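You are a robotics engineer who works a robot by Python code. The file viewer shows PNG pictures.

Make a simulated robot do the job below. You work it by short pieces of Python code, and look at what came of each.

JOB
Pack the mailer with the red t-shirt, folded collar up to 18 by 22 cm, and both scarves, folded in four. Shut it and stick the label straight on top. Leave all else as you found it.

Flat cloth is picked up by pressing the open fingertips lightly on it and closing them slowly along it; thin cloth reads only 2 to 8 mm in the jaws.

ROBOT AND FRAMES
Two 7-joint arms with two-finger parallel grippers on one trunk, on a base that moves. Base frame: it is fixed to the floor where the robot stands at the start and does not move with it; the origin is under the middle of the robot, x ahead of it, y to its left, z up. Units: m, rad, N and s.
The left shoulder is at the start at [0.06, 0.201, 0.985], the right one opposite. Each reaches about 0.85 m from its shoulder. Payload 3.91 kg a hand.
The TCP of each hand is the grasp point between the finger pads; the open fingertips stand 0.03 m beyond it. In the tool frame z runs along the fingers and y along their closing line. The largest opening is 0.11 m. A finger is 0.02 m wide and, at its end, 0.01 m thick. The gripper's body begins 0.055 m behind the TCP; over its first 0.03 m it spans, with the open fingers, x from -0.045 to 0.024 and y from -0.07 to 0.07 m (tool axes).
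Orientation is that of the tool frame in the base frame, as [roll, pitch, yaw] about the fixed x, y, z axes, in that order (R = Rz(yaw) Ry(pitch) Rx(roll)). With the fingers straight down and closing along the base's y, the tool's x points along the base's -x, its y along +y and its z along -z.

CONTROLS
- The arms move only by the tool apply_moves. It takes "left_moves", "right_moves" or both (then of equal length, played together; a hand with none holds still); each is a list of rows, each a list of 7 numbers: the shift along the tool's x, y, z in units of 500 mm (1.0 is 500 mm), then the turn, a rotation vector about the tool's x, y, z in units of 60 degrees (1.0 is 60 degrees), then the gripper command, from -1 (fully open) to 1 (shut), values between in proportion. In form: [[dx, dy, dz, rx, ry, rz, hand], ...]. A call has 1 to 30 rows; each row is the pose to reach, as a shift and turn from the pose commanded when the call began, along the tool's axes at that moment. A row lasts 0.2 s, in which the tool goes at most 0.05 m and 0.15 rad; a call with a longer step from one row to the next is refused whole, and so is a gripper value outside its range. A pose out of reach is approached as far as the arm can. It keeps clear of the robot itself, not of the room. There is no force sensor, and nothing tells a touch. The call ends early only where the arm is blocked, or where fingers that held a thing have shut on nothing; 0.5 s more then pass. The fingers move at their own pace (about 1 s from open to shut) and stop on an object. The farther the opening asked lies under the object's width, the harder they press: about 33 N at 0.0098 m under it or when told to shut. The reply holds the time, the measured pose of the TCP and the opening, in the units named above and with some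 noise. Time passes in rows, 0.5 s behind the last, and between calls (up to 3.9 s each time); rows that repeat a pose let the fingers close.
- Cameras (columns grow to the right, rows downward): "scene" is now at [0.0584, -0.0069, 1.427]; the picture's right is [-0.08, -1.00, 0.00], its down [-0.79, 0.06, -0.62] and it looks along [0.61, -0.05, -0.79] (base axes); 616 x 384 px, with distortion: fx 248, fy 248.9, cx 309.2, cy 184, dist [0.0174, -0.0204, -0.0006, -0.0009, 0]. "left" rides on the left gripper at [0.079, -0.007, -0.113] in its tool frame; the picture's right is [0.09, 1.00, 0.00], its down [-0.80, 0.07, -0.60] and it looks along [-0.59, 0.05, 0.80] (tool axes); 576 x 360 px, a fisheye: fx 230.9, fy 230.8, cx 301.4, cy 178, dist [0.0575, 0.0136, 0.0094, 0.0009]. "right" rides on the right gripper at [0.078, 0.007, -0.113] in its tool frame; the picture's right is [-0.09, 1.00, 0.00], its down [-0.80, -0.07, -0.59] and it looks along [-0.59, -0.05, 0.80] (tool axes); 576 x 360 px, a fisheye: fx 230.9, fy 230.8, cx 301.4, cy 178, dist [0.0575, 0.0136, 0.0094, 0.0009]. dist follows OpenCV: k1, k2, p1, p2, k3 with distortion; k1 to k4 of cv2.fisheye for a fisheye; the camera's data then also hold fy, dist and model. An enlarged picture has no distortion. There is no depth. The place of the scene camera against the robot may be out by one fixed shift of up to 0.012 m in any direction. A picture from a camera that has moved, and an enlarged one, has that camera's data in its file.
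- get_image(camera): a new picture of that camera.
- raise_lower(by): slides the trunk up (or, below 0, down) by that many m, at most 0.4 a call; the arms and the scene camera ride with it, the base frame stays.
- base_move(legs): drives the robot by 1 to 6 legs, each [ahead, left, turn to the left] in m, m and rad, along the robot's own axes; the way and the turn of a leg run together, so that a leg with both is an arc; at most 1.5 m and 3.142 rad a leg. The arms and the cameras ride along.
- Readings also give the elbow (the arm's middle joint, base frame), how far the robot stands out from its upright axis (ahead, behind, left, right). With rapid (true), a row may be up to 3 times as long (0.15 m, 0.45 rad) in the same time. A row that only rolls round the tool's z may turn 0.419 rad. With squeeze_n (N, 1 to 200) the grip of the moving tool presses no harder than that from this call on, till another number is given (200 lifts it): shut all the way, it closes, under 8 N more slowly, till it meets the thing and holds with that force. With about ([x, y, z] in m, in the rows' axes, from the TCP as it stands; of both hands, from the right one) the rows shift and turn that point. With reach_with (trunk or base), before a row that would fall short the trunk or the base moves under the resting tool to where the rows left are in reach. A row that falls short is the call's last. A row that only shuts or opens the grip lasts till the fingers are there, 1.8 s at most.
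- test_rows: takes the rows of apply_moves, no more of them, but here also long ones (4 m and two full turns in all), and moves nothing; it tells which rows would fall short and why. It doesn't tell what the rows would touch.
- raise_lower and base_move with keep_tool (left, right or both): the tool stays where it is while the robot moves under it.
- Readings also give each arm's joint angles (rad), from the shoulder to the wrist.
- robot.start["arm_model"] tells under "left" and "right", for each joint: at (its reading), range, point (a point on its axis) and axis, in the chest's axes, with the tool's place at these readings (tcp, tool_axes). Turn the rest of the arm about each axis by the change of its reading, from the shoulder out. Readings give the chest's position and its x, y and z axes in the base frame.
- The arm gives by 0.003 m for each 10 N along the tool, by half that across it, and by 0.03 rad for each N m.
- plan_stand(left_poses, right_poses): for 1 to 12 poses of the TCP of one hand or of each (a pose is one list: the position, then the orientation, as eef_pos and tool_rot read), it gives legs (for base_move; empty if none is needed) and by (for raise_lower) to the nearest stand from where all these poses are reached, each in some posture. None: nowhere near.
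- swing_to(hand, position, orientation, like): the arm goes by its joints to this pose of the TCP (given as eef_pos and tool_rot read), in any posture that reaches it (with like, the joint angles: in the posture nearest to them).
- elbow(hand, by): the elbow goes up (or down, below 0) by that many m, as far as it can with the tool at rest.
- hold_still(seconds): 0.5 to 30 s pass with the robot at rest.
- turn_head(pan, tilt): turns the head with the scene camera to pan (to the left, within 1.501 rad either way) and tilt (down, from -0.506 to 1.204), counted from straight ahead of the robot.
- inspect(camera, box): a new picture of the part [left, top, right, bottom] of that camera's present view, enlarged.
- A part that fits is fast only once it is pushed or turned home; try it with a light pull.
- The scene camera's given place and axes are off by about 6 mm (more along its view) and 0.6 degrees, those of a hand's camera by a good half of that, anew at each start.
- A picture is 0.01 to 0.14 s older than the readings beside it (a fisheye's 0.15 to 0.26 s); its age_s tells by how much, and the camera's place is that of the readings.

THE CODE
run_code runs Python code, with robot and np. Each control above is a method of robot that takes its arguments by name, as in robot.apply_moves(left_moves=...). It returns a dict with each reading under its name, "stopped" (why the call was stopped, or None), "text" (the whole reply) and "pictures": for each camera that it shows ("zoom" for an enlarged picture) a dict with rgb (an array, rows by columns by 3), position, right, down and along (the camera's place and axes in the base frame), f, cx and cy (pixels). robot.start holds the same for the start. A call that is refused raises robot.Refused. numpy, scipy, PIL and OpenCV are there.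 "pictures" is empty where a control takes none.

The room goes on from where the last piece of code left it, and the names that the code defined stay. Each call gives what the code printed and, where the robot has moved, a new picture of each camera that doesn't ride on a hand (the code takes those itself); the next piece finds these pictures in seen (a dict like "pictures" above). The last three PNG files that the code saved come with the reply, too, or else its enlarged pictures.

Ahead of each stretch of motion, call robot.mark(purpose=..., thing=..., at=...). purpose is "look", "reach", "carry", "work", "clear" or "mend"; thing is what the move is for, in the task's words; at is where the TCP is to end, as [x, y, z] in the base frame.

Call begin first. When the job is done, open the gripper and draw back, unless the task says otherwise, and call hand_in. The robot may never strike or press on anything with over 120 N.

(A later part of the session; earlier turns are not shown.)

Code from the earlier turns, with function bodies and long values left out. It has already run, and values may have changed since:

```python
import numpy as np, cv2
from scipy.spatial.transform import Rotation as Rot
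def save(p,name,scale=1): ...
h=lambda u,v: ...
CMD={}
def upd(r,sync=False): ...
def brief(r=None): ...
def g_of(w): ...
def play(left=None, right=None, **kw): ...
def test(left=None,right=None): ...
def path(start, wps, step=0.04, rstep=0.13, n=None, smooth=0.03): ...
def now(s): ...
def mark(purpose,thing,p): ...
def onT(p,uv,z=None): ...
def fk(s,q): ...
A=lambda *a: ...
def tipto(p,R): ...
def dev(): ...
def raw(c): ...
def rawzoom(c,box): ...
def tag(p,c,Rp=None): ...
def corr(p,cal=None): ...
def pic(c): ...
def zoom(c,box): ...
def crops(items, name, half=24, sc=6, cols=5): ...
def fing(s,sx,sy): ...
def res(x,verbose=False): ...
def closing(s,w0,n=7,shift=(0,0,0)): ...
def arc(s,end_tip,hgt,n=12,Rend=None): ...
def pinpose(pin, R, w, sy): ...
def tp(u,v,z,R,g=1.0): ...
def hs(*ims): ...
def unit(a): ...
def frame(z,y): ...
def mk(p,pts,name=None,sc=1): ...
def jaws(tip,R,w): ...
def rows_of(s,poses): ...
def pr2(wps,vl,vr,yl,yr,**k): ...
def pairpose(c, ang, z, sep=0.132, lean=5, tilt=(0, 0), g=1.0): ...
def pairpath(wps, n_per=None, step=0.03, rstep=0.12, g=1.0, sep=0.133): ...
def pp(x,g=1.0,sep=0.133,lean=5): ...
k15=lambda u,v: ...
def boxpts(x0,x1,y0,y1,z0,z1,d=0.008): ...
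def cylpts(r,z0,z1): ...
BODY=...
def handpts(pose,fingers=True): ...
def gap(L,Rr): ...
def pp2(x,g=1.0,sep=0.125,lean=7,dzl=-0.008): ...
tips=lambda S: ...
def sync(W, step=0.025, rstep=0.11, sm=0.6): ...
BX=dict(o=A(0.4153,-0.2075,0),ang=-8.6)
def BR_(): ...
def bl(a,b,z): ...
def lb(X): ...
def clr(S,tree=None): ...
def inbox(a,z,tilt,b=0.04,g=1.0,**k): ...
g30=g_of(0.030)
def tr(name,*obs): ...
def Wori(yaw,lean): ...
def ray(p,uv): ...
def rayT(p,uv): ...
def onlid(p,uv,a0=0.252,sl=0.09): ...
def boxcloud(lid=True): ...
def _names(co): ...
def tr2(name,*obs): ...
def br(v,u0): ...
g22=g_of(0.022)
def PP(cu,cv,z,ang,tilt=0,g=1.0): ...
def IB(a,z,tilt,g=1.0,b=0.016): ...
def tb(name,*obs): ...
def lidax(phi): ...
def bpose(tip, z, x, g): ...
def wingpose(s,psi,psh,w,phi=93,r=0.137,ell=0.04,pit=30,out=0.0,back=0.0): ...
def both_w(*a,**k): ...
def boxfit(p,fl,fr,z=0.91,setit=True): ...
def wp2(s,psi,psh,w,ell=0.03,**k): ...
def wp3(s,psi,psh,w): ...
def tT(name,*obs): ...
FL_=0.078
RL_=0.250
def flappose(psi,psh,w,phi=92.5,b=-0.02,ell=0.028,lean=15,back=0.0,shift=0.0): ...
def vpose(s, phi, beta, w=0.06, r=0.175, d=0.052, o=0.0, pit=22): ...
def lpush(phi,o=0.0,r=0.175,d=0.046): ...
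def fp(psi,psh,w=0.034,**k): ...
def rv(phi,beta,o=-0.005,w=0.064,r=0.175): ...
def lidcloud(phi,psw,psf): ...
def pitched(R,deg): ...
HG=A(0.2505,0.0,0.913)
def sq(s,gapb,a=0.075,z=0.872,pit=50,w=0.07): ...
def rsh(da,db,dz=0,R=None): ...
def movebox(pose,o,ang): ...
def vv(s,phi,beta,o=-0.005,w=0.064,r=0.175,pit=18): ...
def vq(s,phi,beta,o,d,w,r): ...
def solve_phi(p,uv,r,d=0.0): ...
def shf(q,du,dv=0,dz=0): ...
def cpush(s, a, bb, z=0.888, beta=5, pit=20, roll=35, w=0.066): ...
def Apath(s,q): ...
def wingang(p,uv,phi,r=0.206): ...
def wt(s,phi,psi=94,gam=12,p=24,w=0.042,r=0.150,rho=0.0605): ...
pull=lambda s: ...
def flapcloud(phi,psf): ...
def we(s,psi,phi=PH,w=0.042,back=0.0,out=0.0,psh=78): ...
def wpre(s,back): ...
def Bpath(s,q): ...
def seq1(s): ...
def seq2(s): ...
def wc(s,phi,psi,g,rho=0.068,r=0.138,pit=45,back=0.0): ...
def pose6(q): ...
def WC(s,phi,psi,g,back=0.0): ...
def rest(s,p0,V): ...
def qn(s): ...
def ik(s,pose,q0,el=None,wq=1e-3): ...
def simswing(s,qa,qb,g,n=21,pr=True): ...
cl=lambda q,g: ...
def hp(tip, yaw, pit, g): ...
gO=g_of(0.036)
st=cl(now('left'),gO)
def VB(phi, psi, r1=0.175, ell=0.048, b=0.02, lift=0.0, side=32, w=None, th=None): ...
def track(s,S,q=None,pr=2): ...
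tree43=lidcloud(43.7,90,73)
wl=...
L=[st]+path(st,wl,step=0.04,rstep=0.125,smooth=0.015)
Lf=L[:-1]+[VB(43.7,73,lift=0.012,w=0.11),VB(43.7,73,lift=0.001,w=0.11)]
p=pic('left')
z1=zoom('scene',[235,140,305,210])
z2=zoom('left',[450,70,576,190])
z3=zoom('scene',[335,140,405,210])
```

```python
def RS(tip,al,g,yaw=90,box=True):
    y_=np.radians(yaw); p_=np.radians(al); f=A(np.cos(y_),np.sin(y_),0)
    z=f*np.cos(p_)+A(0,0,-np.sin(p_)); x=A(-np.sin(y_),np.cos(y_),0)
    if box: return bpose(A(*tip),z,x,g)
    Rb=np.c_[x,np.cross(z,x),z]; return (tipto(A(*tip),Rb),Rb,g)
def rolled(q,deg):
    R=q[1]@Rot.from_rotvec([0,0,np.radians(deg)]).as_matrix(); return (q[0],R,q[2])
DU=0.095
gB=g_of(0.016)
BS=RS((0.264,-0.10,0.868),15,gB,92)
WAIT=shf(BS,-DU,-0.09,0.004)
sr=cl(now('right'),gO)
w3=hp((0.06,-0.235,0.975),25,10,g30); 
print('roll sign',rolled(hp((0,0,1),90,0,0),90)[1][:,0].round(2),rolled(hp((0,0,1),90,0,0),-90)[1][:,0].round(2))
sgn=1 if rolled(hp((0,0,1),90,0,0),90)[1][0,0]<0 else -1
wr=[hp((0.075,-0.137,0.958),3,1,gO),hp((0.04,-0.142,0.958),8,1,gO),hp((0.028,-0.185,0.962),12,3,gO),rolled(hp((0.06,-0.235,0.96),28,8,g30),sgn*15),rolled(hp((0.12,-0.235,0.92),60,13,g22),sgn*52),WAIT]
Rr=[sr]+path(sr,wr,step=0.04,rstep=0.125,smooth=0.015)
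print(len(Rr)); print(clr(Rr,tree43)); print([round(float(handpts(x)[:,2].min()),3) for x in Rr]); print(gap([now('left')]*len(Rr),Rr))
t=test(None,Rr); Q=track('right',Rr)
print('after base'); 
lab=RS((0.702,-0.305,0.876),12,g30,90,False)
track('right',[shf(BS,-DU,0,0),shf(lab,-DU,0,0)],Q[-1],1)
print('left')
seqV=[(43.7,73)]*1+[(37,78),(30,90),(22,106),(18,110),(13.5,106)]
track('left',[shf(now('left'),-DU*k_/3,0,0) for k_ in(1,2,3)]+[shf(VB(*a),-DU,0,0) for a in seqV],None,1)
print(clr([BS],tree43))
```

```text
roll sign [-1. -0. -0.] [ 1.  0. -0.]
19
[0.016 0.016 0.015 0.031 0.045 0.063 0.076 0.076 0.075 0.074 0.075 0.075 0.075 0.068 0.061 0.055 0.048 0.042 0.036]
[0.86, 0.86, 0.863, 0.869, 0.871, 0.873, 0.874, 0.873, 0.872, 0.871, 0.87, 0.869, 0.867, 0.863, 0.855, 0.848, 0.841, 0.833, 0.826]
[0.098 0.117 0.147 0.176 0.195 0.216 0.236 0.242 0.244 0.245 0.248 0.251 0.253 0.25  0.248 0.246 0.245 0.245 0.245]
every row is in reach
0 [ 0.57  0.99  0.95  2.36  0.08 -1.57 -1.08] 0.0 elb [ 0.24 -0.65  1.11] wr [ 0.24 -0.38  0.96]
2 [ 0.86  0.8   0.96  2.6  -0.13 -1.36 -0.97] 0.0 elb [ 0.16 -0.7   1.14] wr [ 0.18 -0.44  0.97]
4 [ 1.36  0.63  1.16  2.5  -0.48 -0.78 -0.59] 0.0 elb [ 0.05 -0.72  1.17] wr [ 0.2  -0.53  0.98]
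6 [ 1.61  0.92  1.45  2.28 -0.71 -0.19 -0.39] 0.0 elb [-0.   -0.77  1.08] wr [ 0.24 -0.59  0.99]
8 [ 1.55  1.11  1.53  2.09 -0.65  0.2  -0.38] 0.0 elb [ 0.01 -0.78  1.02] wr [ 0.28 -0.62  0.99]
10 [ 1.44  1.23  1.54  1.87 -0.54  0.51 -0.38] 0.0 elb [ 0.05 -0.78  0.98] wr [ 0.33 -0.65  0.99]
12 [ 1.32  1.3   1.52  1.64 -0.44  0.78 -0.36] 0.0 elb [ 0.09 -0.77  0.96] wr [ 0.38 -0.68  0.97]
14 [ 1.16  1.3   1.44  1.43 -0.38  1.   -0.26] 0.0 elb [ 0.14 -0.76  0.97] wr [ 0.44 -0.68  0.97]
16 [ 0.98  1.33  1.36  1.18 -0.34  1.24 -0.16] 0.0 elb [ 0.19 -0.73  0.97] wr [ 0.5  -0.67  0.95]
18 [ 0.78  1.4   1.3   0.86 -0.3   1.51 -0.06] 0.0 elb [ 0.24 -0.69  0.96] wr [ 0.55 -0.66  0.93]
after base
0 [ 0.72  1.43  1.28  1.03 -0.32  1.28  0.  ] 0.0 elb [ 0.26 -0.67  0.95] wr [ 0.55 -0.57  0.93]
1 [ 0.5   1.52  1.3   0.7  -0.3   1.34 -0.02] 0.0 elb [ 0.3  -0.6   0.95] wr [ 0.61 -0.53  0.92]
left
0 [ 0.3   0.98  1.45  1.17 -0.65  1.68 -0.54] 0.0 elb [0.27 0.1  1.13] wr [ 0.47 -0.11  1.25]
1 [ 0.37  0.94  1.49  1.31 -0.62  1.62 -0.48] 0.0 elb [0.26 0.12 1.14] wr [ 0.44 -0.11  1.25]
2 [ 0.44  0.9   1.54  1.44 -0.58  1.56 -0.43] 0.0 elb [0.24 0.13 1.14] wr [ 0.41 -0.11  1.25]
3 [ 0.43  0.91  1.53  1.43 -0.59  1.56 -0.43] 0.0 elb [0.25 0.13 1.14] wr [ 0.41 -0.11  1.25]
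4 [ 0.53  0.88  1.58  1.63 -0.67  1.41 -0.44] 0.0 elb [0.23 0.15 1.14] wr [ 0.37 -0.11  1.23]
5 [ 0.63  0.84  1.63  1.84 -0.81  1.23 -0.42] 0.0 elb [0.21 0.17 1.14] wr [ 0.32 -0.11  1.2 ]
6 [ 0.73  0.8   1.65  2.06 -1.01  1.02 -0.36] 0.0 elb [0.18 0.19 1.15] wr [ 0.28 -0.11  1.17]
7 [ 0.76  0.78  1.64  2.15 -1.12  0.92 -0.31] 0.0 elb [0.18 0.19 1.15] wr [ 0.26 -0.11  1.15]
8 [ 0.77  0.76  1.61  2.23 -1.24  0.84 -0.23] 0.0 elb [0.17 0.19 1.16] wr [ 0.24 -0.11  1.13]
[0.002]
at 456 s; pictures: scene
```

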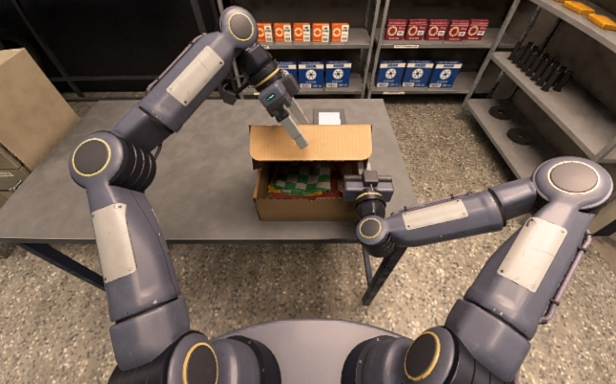

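```python
p=pic('scene'); foot=onT(p,h(1045,445),0.0); print('shelf foot',foot.round(2))
VL=VB(43.5,78)
Rr2=[now('right')]*2+Rr
LL=[VL]*len(Rr2)
t=test(LL,Rr2)
if foot[1]<-1.0 and 'every row' in t['text']:
    mark('reach','mailer back wall (to steady it)',Rr2[-1][0])
    r=play(LL,Rr2); brief(); dev()
p=pic('scene'); save(p,'s.png',2)
p=pic('left'); save(p,'l.png',2)
p=pic('right'); save(p,'r.png',2)
```

```text
shelf foot [ 0.85 -1.64  0.  ]
every row is in reach
t 460.9 stopped None
left T [ 0.4597 -0.2172  1.0766] w 0.0997 z [-0.21 -0.53 -0.82] y [ 0.97  0.   -0.25] elb [0.28 0.08 1.13] q [ 0.24  1.02  1.41  1.04 -0.7   1.71 -0.62]
right T [ 0.5464 -0.464   0.8797] w 0.0148 z [-0.04  0.96 -0.26] y [-0.01  0.26  0.97] elb [ 0.24 -0.69  0.95] q [ 0.79  1.43  1.38  0.87 -0.38  1.52 -0.03]
base T [-0.0552 -0.246 ] head 0.003 chest z 0.9835
left meas-cmd mm [-0.9 -0.4  0.5] tip z 1.052 w 0.0997
right meas-cmd mm [-0.4 -0.3 -0.1] tip z 0.8719 w 0.0148
at 461 s; pictures: scene, s.png, l.png, r.png
```

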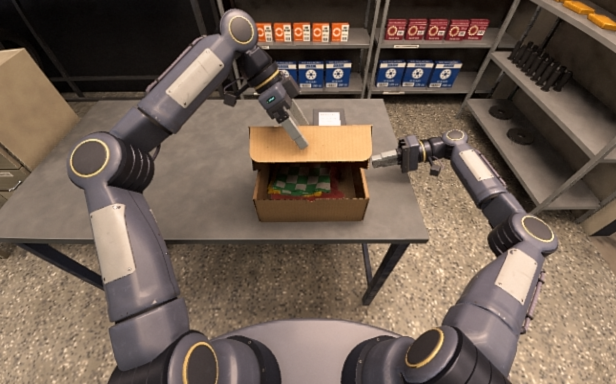

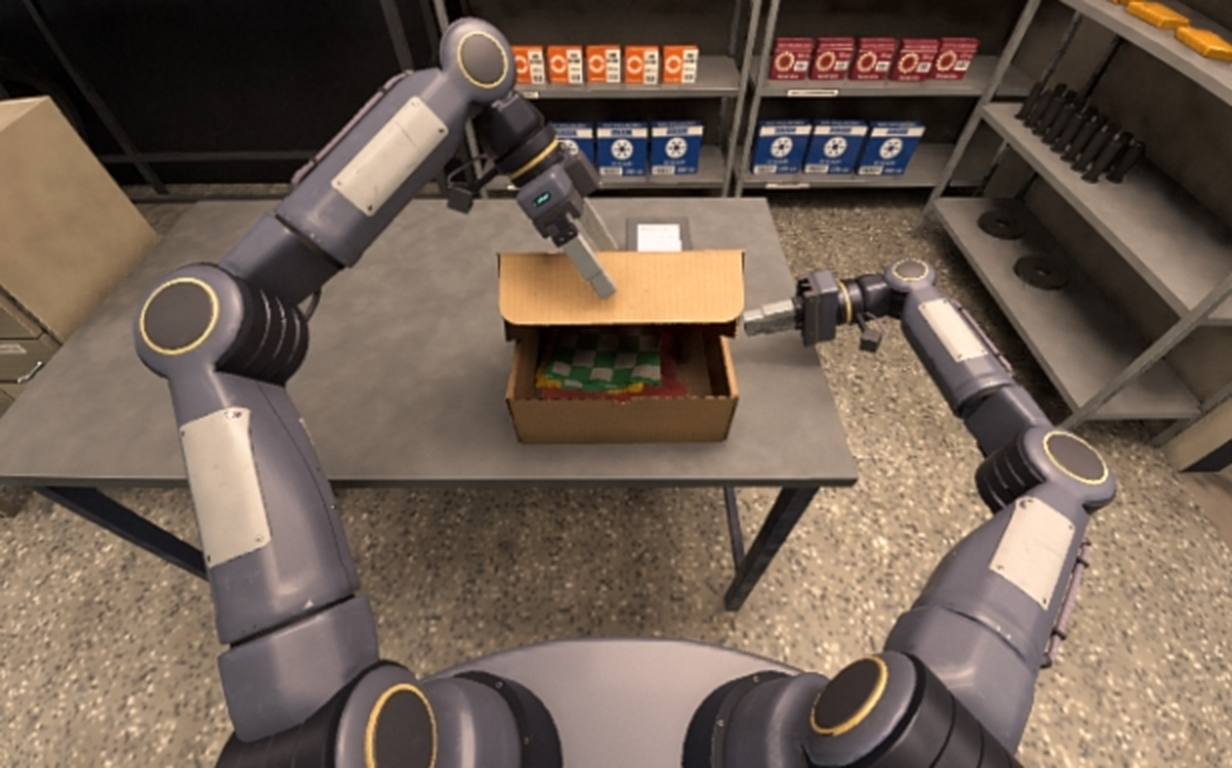

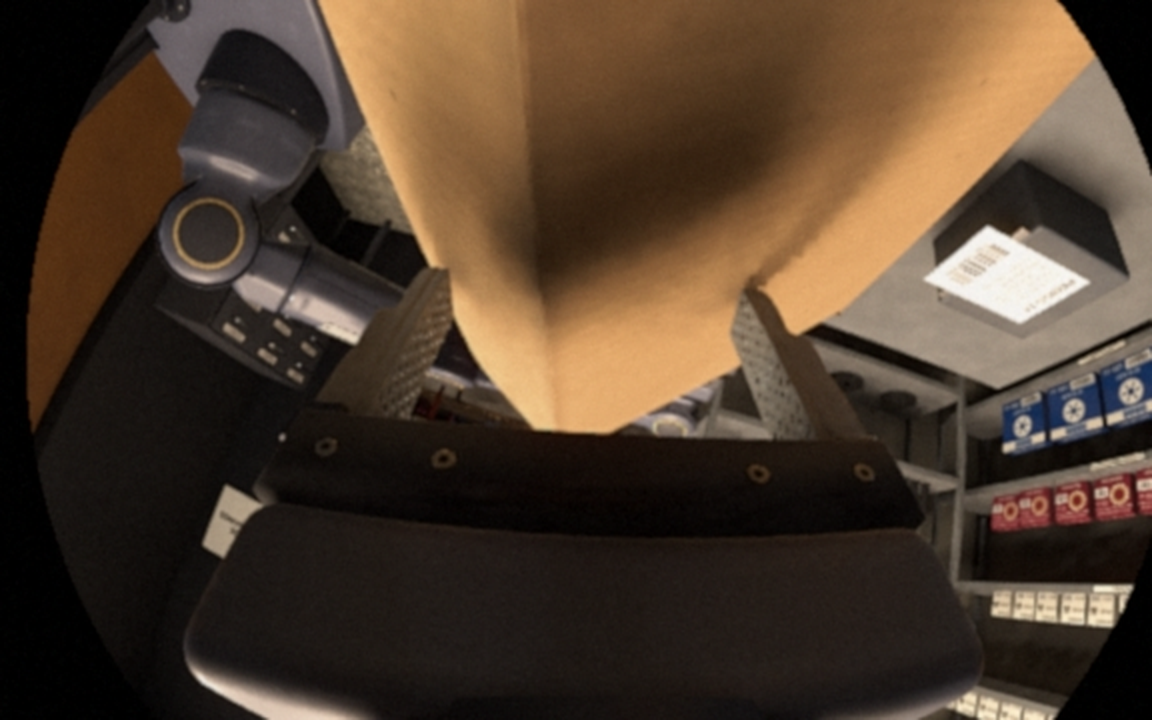

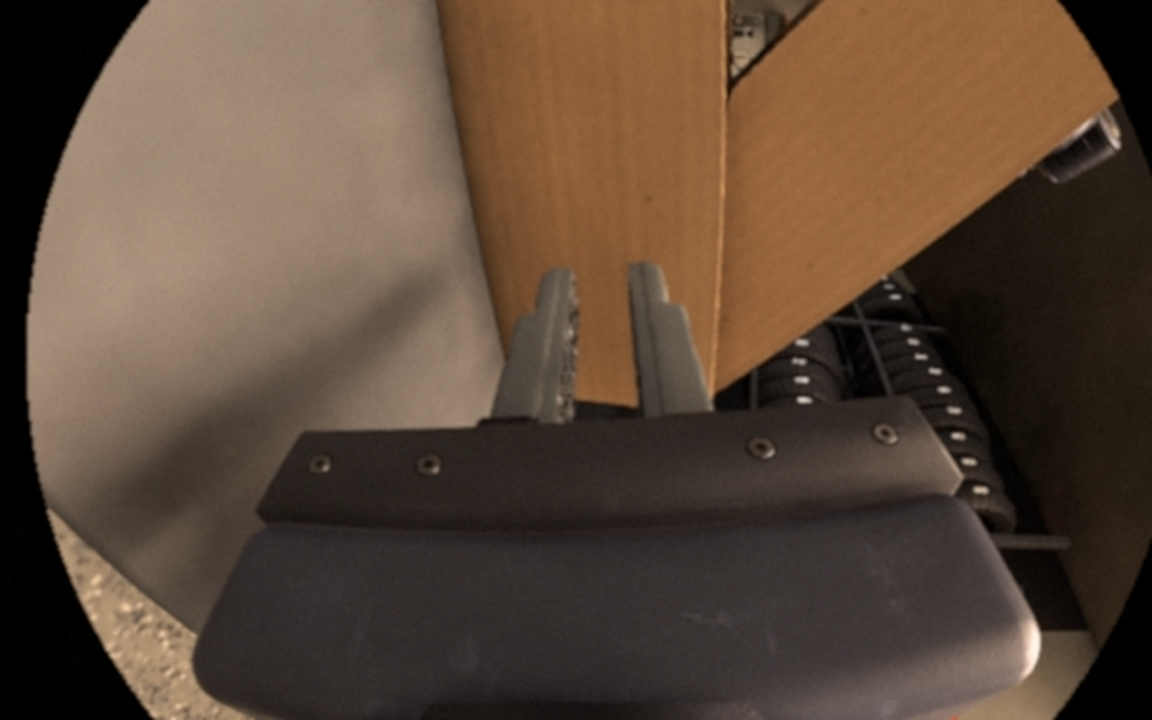

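```python
mark('reach','mailer back wall (to steady it)',BS[0])
keepL=now('left'); cmdL=CMD['left']
r=robot.base_move(legs=[[DU,0.0,0.0]],keep_tool='left'); upd(r,True); print(r['stopped']); brief()
print((now('left')[0]-keepL[0]).round(4), r['text'][-400:])
p=pic('scene'); save(p,'s.png',2)
p=pic('left'); save(p,'l.png',2)
p=pic('right'); save(p,'r.png',2)
```

```text
None
t 463.4 stopped None
left T [ 0.4591 -0.2176  1.0758] w 0.0997 z [-0.21 -0.53 -0.82] y [ 0.97  0.   -0.25] elb [0.34 0.14 1.14] q [ 0.45  0.89  1.54  1.47 -0.6   1.53 -0.44]
right T [ 0.6404 -0.4644  0.8797] w 0.0148 z [-0.04  0.96 -0.26] y [-0.01  0.26  0.97] elb [ 0.33 -0.69  0.95] q [ 0.79  1.43  1.38  0.87 -0.38  1.52 -0.03]
base T [ 0.0384 -0.2488] head 0.005 chest z 0.9836
[-0.0015 -0.0007 -0.0003] 0148
right_joint angles: [0.792, 1.433, 1.377, 0.871, -0.382, 1.525, -0.028]
right_elbow: [0.585, -0.49, 0.946]
trunk travel left (down, up): [-0.428, 0.162]
robot x, y, heading: [0.1365, -0.2115, 0.425]
stands out: [0.65, 0.29, 0.45, 0.51]
chest position: [0.1379, -0.2075, 0.9836]
chest axes: [[0.9121, 0.4099, -0.0028], [-0.4099, 0.9121, 0.0004], [0.0027, 0.0007, 1.0]]
head pan, tilt: [0.0, 0.88]
at 463 s; pictures: scene, s.png, l.png, r.png
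```

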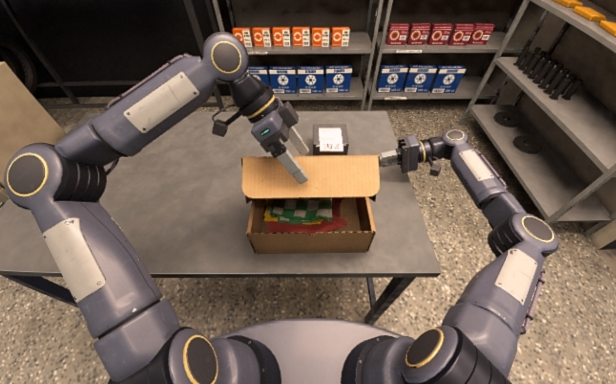

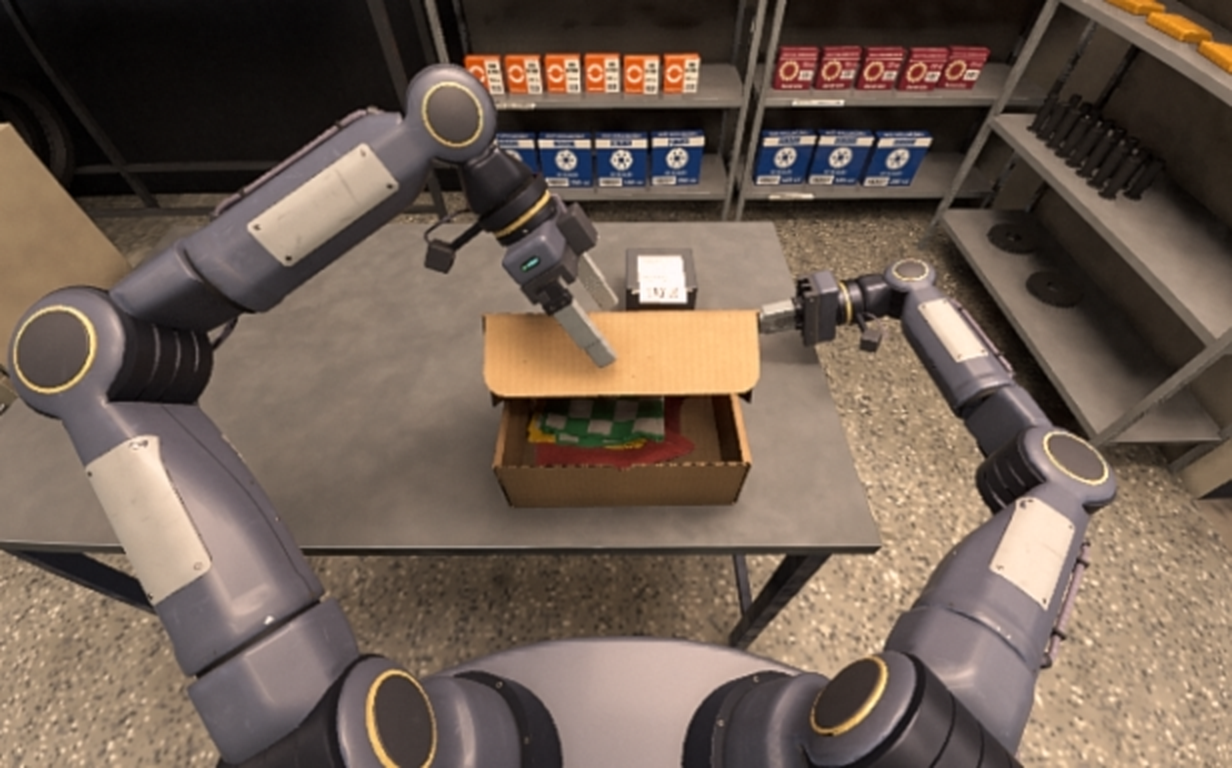

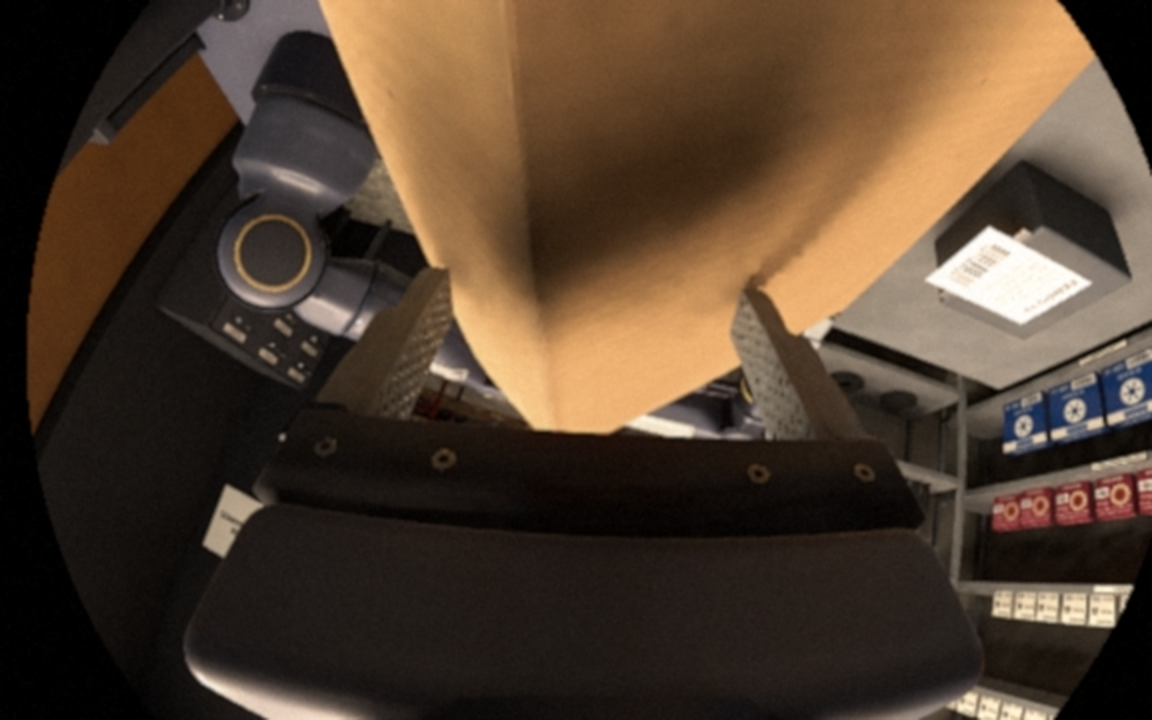

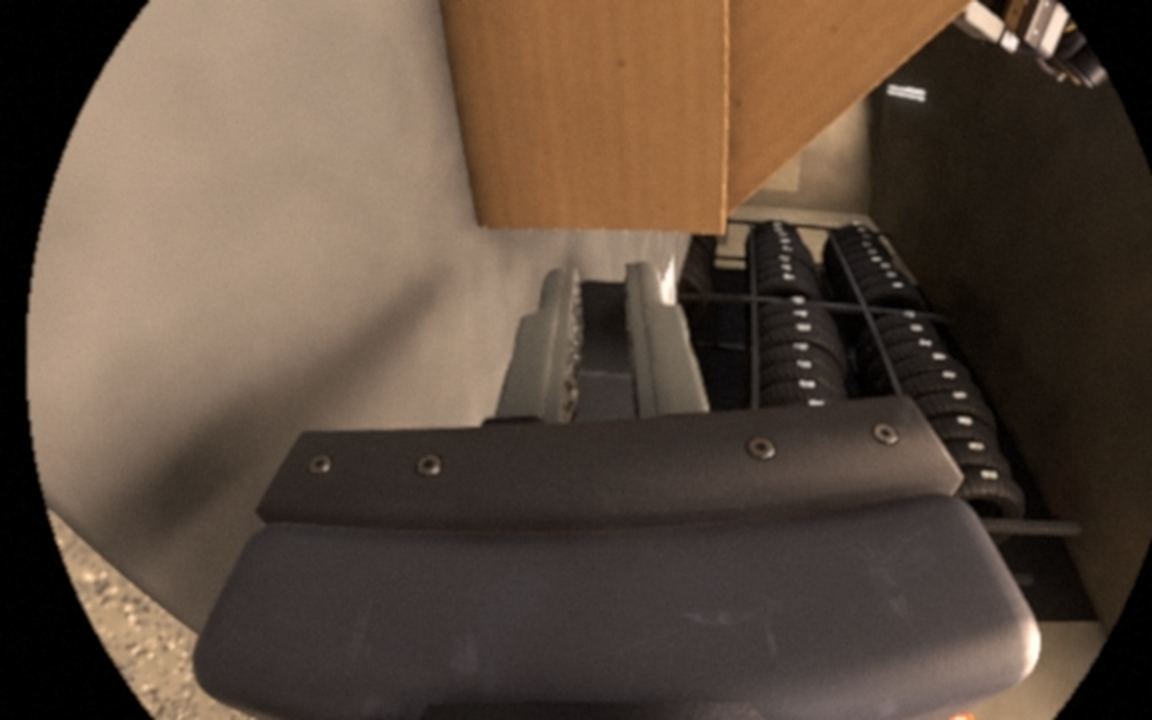

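```python
ps=pic('scene'); pr=pic('right'); pl=pic('left')
z1=zoom('scene',[235,215,285,255]); save(z1,'z1.png')
z2=zoom('scene',[340,215,390,255]); save(z2,'z2.png')
def onb(p,uv,b):
    o,d=rayT(p,uv); o=lb(o); d=d@BR_(); return o+d*(b-o[1])/d[1]
for uv in((726,235),(480,226),(600,230),(726,20)):
    print(uv,onb(pr,h(*uv),-0.1495).round(4))
print('hinge?',onb(pr,h(730,207),-0.139).round(4),onb(pr,h(962,8),-0.139).round(4))
boxfit(ps,h(493,467),h(751,463),setit=False)
print(solve_phi(ps,h(620,312),0.25))
```

```text
(726, 235) [ 0.253  -0.1495  0.9111]
(480, 226) [ 0.2506 -0.1495  0.8032]
(600, 230) [ 0.2527 -0.1495  0.8597]
(726, 20) [ 0.1738 -0.1495  0.9101]
hinge? [ 0.2446 -0.139   0.9121] [ 0.1633 -0.139   0.9936]
width 0.2999 o [ 0.375  -0.2448  0.    ] ang 0.81 was [ 0.3765 -0.2453  0.    ] 0.12598514126421814
(np.float64(43.8), array([0.0699, 0.0023, 1.0859]))
at 463 s; pictures: z1.png, z2.png
```

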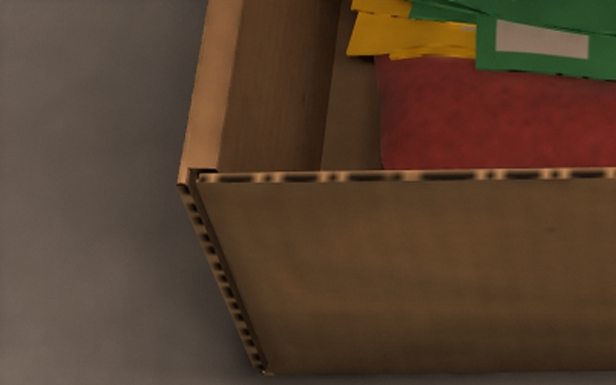

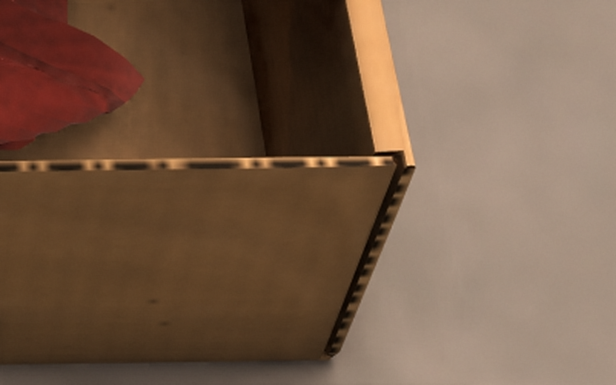

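```python
a_=onT(z1,(177,184),0.91); b_=onT(z2,(415,168),0.91); d_=a_-b_
ang=np.degrees(np.arctan2(-d_[0],d_[1])); o=(a_+b_)/2; o[2]=0; print(o.round(4),ang,np.linalg.norm(d_))
if abs(ang)<1.5 and np.linalg.norm(o-BX['o'])<0.005: BX['o']=o; BX['ang']=ang
cb=onb(pr,h(600,230),-0.1495); print('back corner',cb.round(4))
BS=RS((cb[0]+0.0095,-0.10,0.868),15,gB,92)
Rr=path(now('right'),[shf(BS,0.004,-0.045,0.002),shf(BS,0.002,-0.01,0),BS],step=0.022,smooth=0.01)
print(len(Rr),clr(Rr,tree43))
seqV=[(42,86),(39,94),(35,101),(30,106),(25,109),(21,110)]
Lv=[VB(43,80)]+[VB(f,p_) for f,p_ in zip(np.interp(np.linspace(0,5,10),range(6),[s[0] for s in seqV]),np.interp(np.linspace(0,5,10),range(6),[s[1] for s in seqV]))]
LL=[now('left')]*len(Rr)+Lv; RR=Rr+[BS]*len(Lv)
print([round((1-x[2])/2*0.11,4) for x in Lv])
t=test(LL,RR)
if 'every row' in t['text']:
    mark('work','mailer lid and front flap',LL[-1][0])
    r=play(LL,RR,squeeze_n=200); brief(); dev()
p=pic('scene'); save(p,'s.png',2)
p=pic('left'); save(p,'l.png',2)
p=pic('right'); save(p,'r.png',2)
```

```text
[ 0.3723 -0.2459  0.    ] 0.63410765049674 0.3005376059084144
back corner [ 0.2562 -0.1495  0.8592]
5 [0.019 0.004 0.004 0.003 0.001]
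[0.0977, 0.0938, 0.0908, 0.0878, 0.0849, 0.0824, 0.0803, 0.0786, 0.0773, 0.0767, 0.0763]
every row is in reach
t 467.0 stopped None
left T [ 0.4138 -0.2173  0.9949] w 0.077 z [ 0.26 -0.52 -0.81] y [0.95 0.01 0.3 ] elb [0.26 0.19 1.17] q [ 0.75  0.73  1.64  2.11 -1.01  0.93 -0.35]
right T [ 0.6402 -0.3717  0.876 ] w 0.0148 z [-0.05  0.96 -0.26] y [-0.01  0.26  0.97] elb [ 0.35 -0.67  0.94] q [ 0.72  1.47  1.36  1.04 -0.4   1.3   0.04]
base T [ 0.0382 -0.2488] head 0.005 chest z 0.9832
left meas-cmd mm [-0.5 -0.2  0.2] tip z 0.9706 w 0.077
right meas-cmd mm [-0.3  0.1  0.2] tip z 0.8682 w 0.0148
at 467 s; pictures: scene, s.png, l.png, r.png
```

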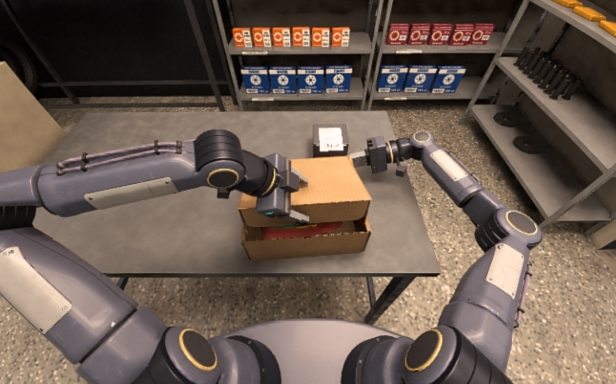

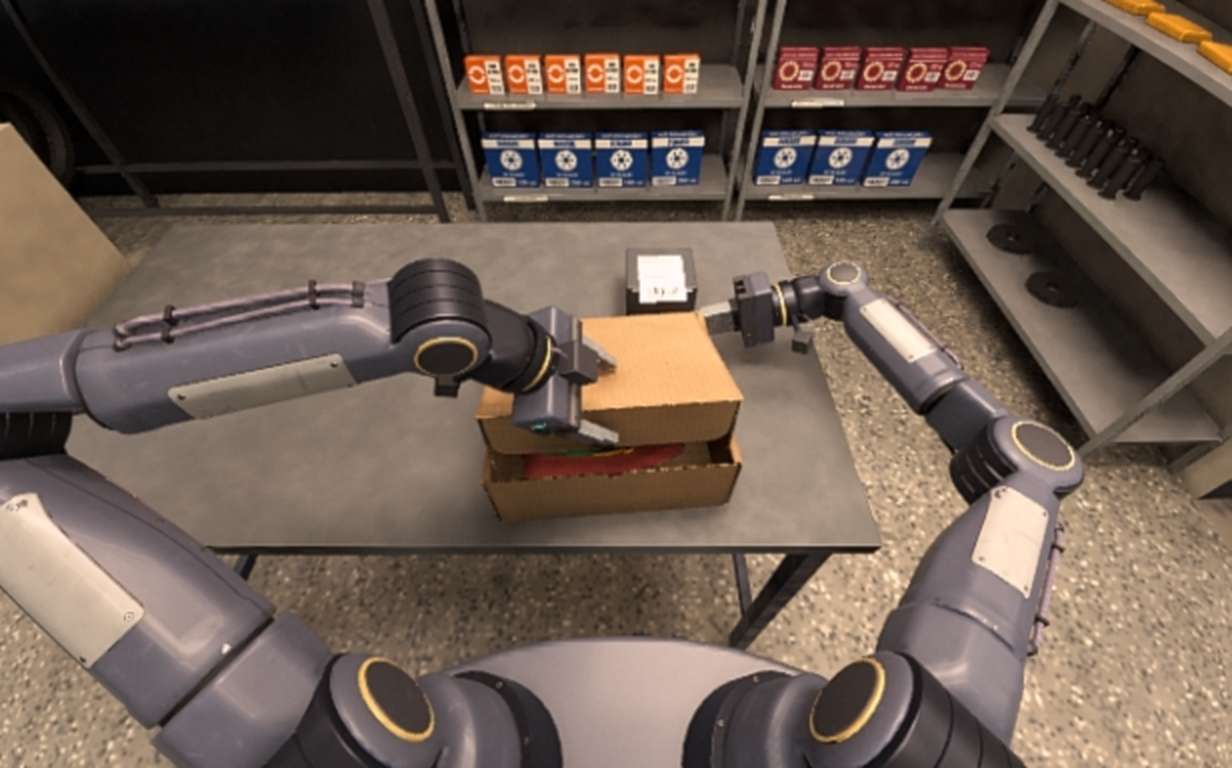

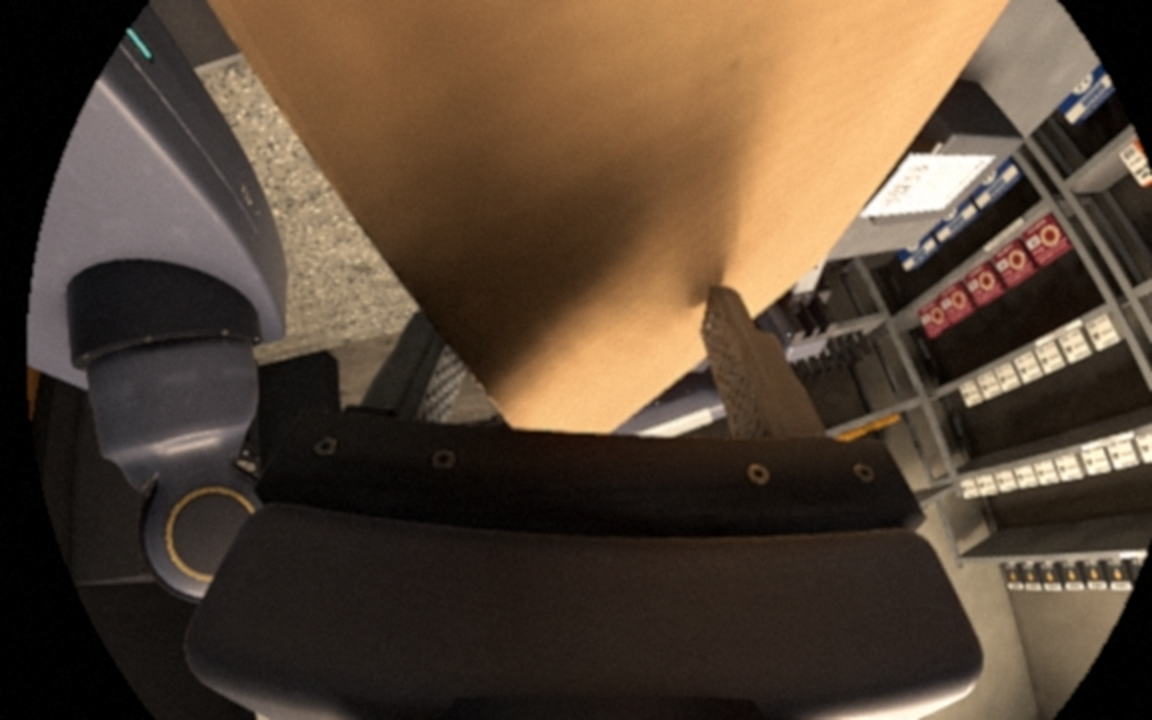

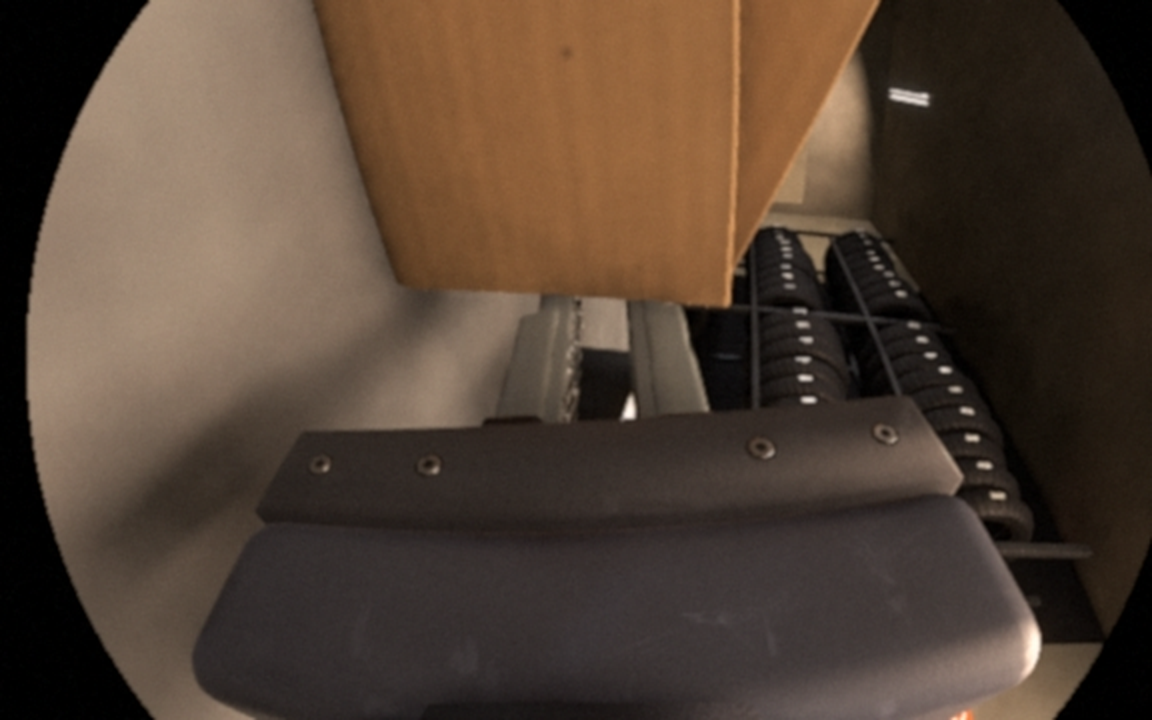

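```python
z1=zoom('scene',[228,190,300,265]); save(z1,'z1.png')
z2=zoom('scene',[315,185,387,260]); save(z2,'z2.png')
z3=zoom('scene',[225,145,390,265]); save(z3,'z3.png')
pr=pic('right'); pl=pic('left'); print(z1['rgb'].shape)
```

```text
(385, 616, 3)
at 467 s; pictures: z1.png, z2.png, z3.png
```

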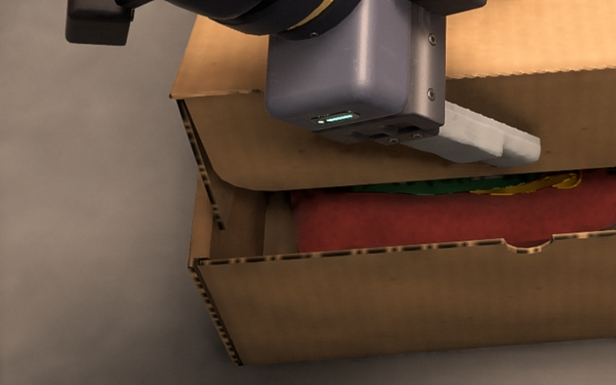

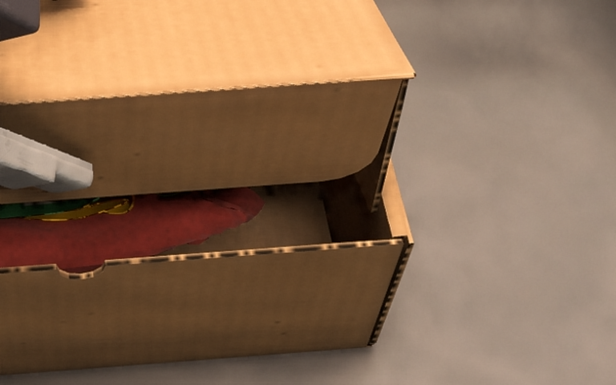

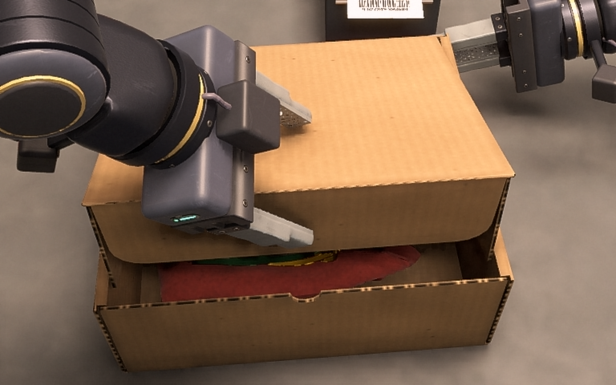

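```python
BXold=dict(BX)
a_=onT(z1,(188,267),0.91); b_=onT(z2,(413,242),0.91); d_=a_-b_
ang=np.degrees(np.arctan2(-d_[0],d_[1])); o=(a_+b_)/2; o[2]=0; print(o.round(4),ang,np.linalg.norm(d_))
BX['o']=o; BX['ang']=ang
print('wall rim',lb(onT(z1,(350,254),0.91)).round(4),lb(onT(z2,(250,252),0.91)).round(4))
print('lid',solve_phi(z1,(172,95),0.251),solve_phi(z2,(413,75),0.251),solve_phi(z2,(200,89),0.251))
def flapang(p,uv,phi):
    best=None; rh,nh=lidax(phi)
    for f in np.arange(60,130,0.1):
        X=HG+(RL_+FL_*np.cos(np.radians(f)))*rh+FL_*np.sin(np.radians(f))*nh; o,dd=rayT(p,uv); o=lb(o); dd=dd@BR_()
        t_=((X-o)[[0,2]]@dd[[0,2]])/(dd[[0,2]]@dd[[0,2]]); Y=o+t_*dd; e=np.linalg.norm((Y-X)[[0,2]])
        if best is None or e<best[0]: best=(e,f,Y)
    return round(best[1],1),best[2].round(4)
ph=solve_phi(z2,(200,89),0.251)[0]
print(flapang(z1,(300,189),ph),flapang(z2,(250,186),ph))
print('back corner',onb(pr,h(600,298),-0.1495).round(4),onb(pr,h(728,305),-0.1495).round(4),onb(pr,h(398,285),-0.1495).round(4))
print('lid side',onb(pr,h(878,0),-0.139).round(4),onb(pr,h(750,243),-0.139).round(4))
q=now('left'); w=(1-q[2])/2*0.11
for sy in(-1,1): print(lb(q[0]+q[1]@A(0.009,sy*w/2,0.03)).round(4))
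print(lb(tips([now('right')])[0]).round(4))
```

```text
[ 0.362  -0.2356  0.    ] 4.615047994807124 0.3002168800736541
wall rim [0.0004 0.0792 0.91  ] [ 0.0011 -0.0761  0.91  ]
lid (np.float64(23.4), array([0.0203, 0.1361, 1.0128])) (np.float64(23.3), array([ 0.0199, -0.1354,  1.0122])) (np.float64(23.3), array([ 0.0201, -0.0499,  1.0124]))
(np.float64(113.4), array([0.021 , 0.0984, 0.9339])) (np.float64(113.3), array([ 0.0209, -0.0771,  0.9339]))
back corner [ 0.2544 -0.1495  0.8738] [ 0.254  -0.1495  0.9102] [ 0.2525 -0.1495  0.801 ]
lid side [ 0.1773 -0.139   0.9418] [ 0.2399 -0.139   0.9152]
[0.0255 0.0079 0.9546]
[0.0983 0.0028 0.9771]
[ 0.2676 -0.1292  0.868 ]
at 467 s; pictures: none, as the robot has not moved
```

```python
BX['o']=BX['o']+BR_()@A(0.002,0,0)
def hinged(q,deg):
    ax=BR_()@A(0,-1,0); c=bl(*HG); M=Rot.from_rotvec(ax*np.radians(deg)).as_matrix()
    return (c+M@(q[0]-c),M@q[1],q[2])
q0=now('left'); L=[hinged(q0,d) for d in(1.5,3,4.5,6,7.3)]
for x in L:
    w=(1-x[2])/2*0.11
    print([lb(x[0]+x[1]@A(0.01,y_,0.03)).round(4) for y_ in(-w/2-0.01,-w/2,w/2)])
print(clr(L,boxcloud(False)))
t=test(L,None)
if 'every row' in t['text'] and L[-1][0][2]<q0[0][2]:
    mark('work','mailer lid and front flap',L[-1][0])
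    r=play(L,None); brief(); dev()
z1=zoom('scene',[228,190,300,265]); save(z1,'z1.png')
z2=zoom('scene',[315,185,387,260]); save(z2,'z2.png')
p=pic('right'); save(p,'r.png',2)
```

```text
[array([0.0133, 0.0094, 0.945 ]), array([0.0228, 0.0087, 0.9482]), array([0.0949, 0.0037, 0.9726])]
[array([0.0125, 0.0094, 0.9388]), array([0.0219, 0.0087, 0.9422]), array([0.0934, 0.0037, 0.9685])]
[array([0.012 , 0.0094, 0.9325]), array([0.0212, 0.0087, 0.9362]), array([0.092 , 0.0037, 0.9643])]
[array([0.0115, 0.0094, 0.9263]), array([0.0207, 0.0087, 0.9302]), array([0.0907, 0.0037, 0.9602])]
[array([0.0113, 0.0094, 0.9208]), array([0.0204, 0.0087, 0.925 ]), array([0.0896, 0.0037, 0.9565])]
[0.036 0.03  0.024 0.018 0.013]
every row is in reach
t 468.4 stopped None
left T [ 0.4048 -0.2173  0.9695] w 0.0773 z [ 0.36 -0.52 -0.78] y [0.91 0.   0.41] elb [0.25 0.19 1.18] q [ 0.78  0.67  1.59  2.25 -1.19  0.77 -0.24]
right T [ 0.64   -0.3717  0.876 ] w 0.0148 z [-0.05  0.96 -0.26] y [-0.01  0.26  0.97] elb [ 0.35 -0.67  0.94] q [ 0.72  1.47  1.36  1.04 -0.4   1.3   0.04]
base T [ 0.0382 -0.2488] head 0.005 chest z 0.9833
left meas-cmd mm [-0.8  0.5  0.7] tip z 0.9462 w 0.0773
right meas-cmd mm [-0.5  0.2  0.2] tip z 0.8682 w 0.0148
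at 468 s; pictures: scene, z1.png, z2.png, r.png
```

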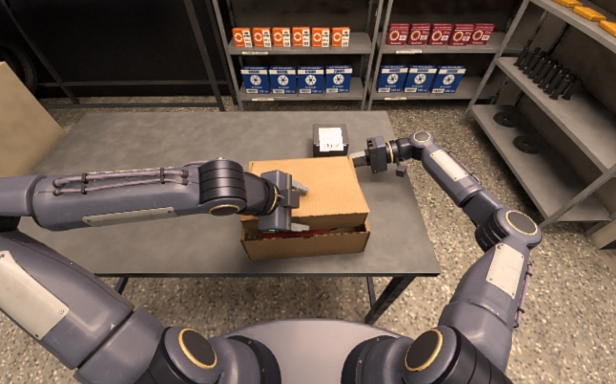

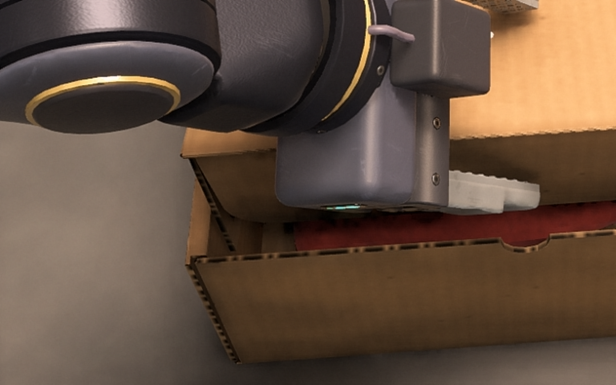

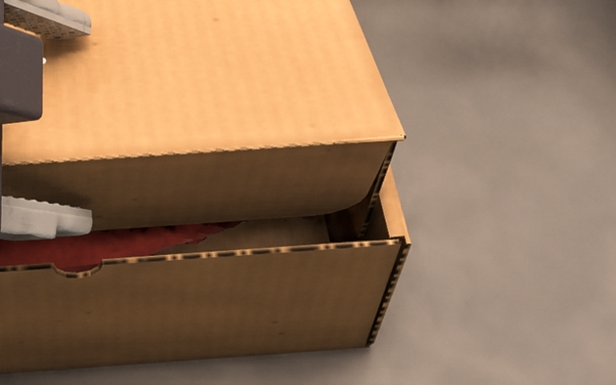

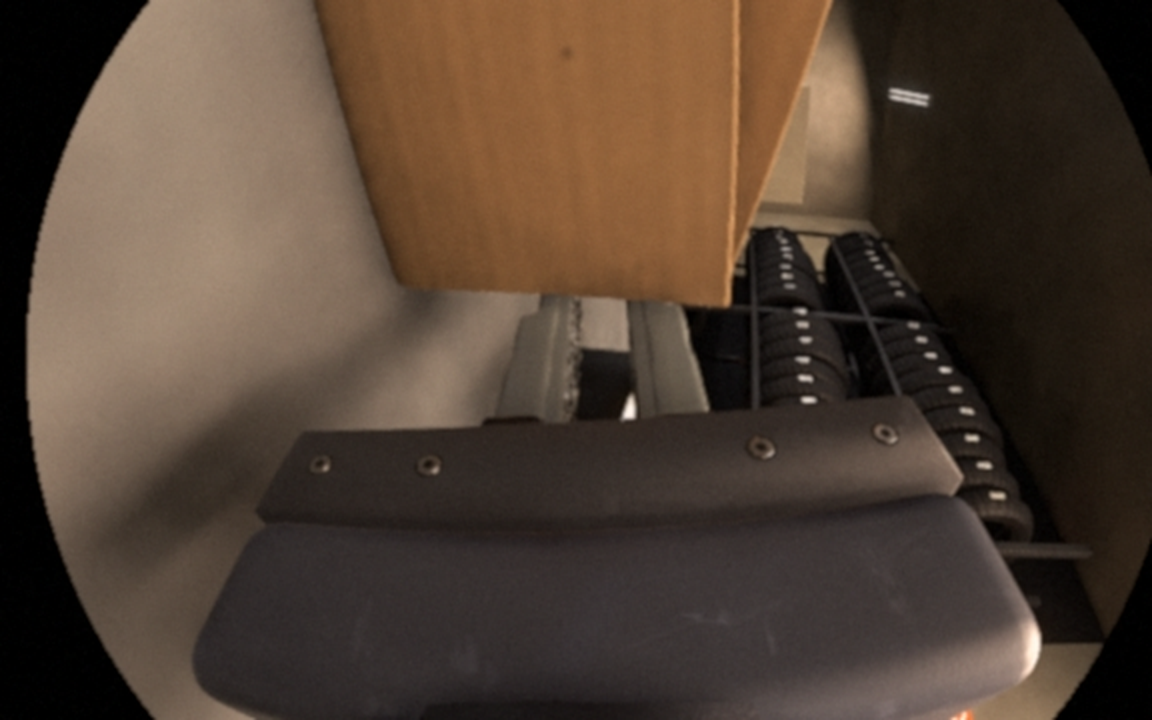

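```python
def FN(F1,N,b,side=32):
    F1=A(F1[0],b,F1[1]); N=A(N[0],b,N[1]); y=unit(N-F1); w_=min(np.linalg.norm(N-F1),0.11)
    z=A(-y[2],0,y[0]); z=z if z[2]<0 else -z; s_=np.radians(side); oh=A(0,1,0)
    z2=z*np.cos(s_)-oh*np.sin(s_); x2=oh*np.cos(s_)+z*np.sin(s_)
    return bpose(F1+y*w_/2-0.01*x2,z2,x2,g_of(w_))
q=now('left'); w=(1-q[2])/2*0.11; F=lb(q[0]+q[1]@A(0.01,w/2,0.03)); print(F)
r1=np.hypot(F[0]-HG[0],F[2]-HG[2]); f0=np.degrees(np.arctan2(F[2]-HG[2],HG[0]-F[0])); print(r1,f0)
Fp=lambda f:(HG[0]-r1*np.cos(np.radians(f)),HG[2]+r1*np.sin(np.radians(f)))
st_=[(14.1,(0.018,0.9235)),(12.9,(0.012,0.9235)),(11.6,(0.004,0.9245)),(9.8,(-0.006,0.9265)),(7.5,(-0.015,0.926)),(5,(-0.02,0.922)),(2.8,(-0.022,0.917)),(1.0,(-0.022,0.912)),(-0.2,(-0.022,0.908))]
L=[FN(Fp(f),N,F[1]) for f,N in st_]
print(clr(L,boxcloud(False)), [round((1-x[2])/2*0.11,4) for x in L])
print([ (np.linalg.norm(b[0]-a[0]).round(3),np.linalg.norm(Rot.from_matrix(a[1].T@b[1]).as_rotvec()).round(3)) for a,b in zip([q]+L[:-1],L)])
t=test(L,None)
if 'every row' in t['text']:
    mark('work','mailer lid',L[-1][0])
    r=play(L,None); brief(); dev()
z3=zoom('scene',[225,145,390,265]); save(z3,'z3.png')
z2=zoom('scene',[315,195,387,270]); save(z2,'z2.png')
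p=pic('right'); save(p,'r.png',2)
```

```text
[0.0896 0.0037 0.9565]
0.16664751881637377 15.138665964985618
[0.011 0.01  0.013 0.018 0.022 0.023 0.023 0.022 0.022] [0.077, 0.0806, 0.0861, 0.0935, 0.1007, 0.1046, 0.1061, 0.1059, 0.1059]
[(np.float64(0.004), np.float64(0.074)), (np.float64(0.002), np.float64(0.064)), (np.float64(0.002), np.float64(0.079)), (np.float64(0.003), np.float64(0.099)), (np.float64(0.004), np.float64(0.073)), (np.float64(0.006), np.float64(0.034)), (np.float64(0.006), np.float64(0.014)), (np.float64(0.005), np.float64(0.002)), (np.float64(0.004), np.float64(0.005))]
every row is in reach
t 470.5 stopped None
left T [ 0.3924 -0.2218  0.9416] w 0.105 z [ 0.08 -0.53 -0.85] y [1.   0.08 0.04] elb [0.29 0.18 1.15] q [ 0.7   0.82  1.49  2.14 -0.95  0.92 -0.24]
right T [ 0.64   -0.3716  0.876 ] w 0.0148 z [-0.05  0.96 -0.26] y [-0.01  0.26  0.97] elb [ 0.35 -0.67  0.94] q [ 0.72  1.47  1.36  1.04 -0.4   1.3   0.04]
base T [ 0.0382 -0.2488] head 0.005 chest z 0.9834
left meas-cmd mm [-0.3  0.3  0.7] tip z 0.9162 w 0.105
right meas-cmd mm [-0.4  0.3  0.2] tip z 0.8682 w 0.0148
at 471 s; pictures: scene, z3.png, z2.png, r.png
```

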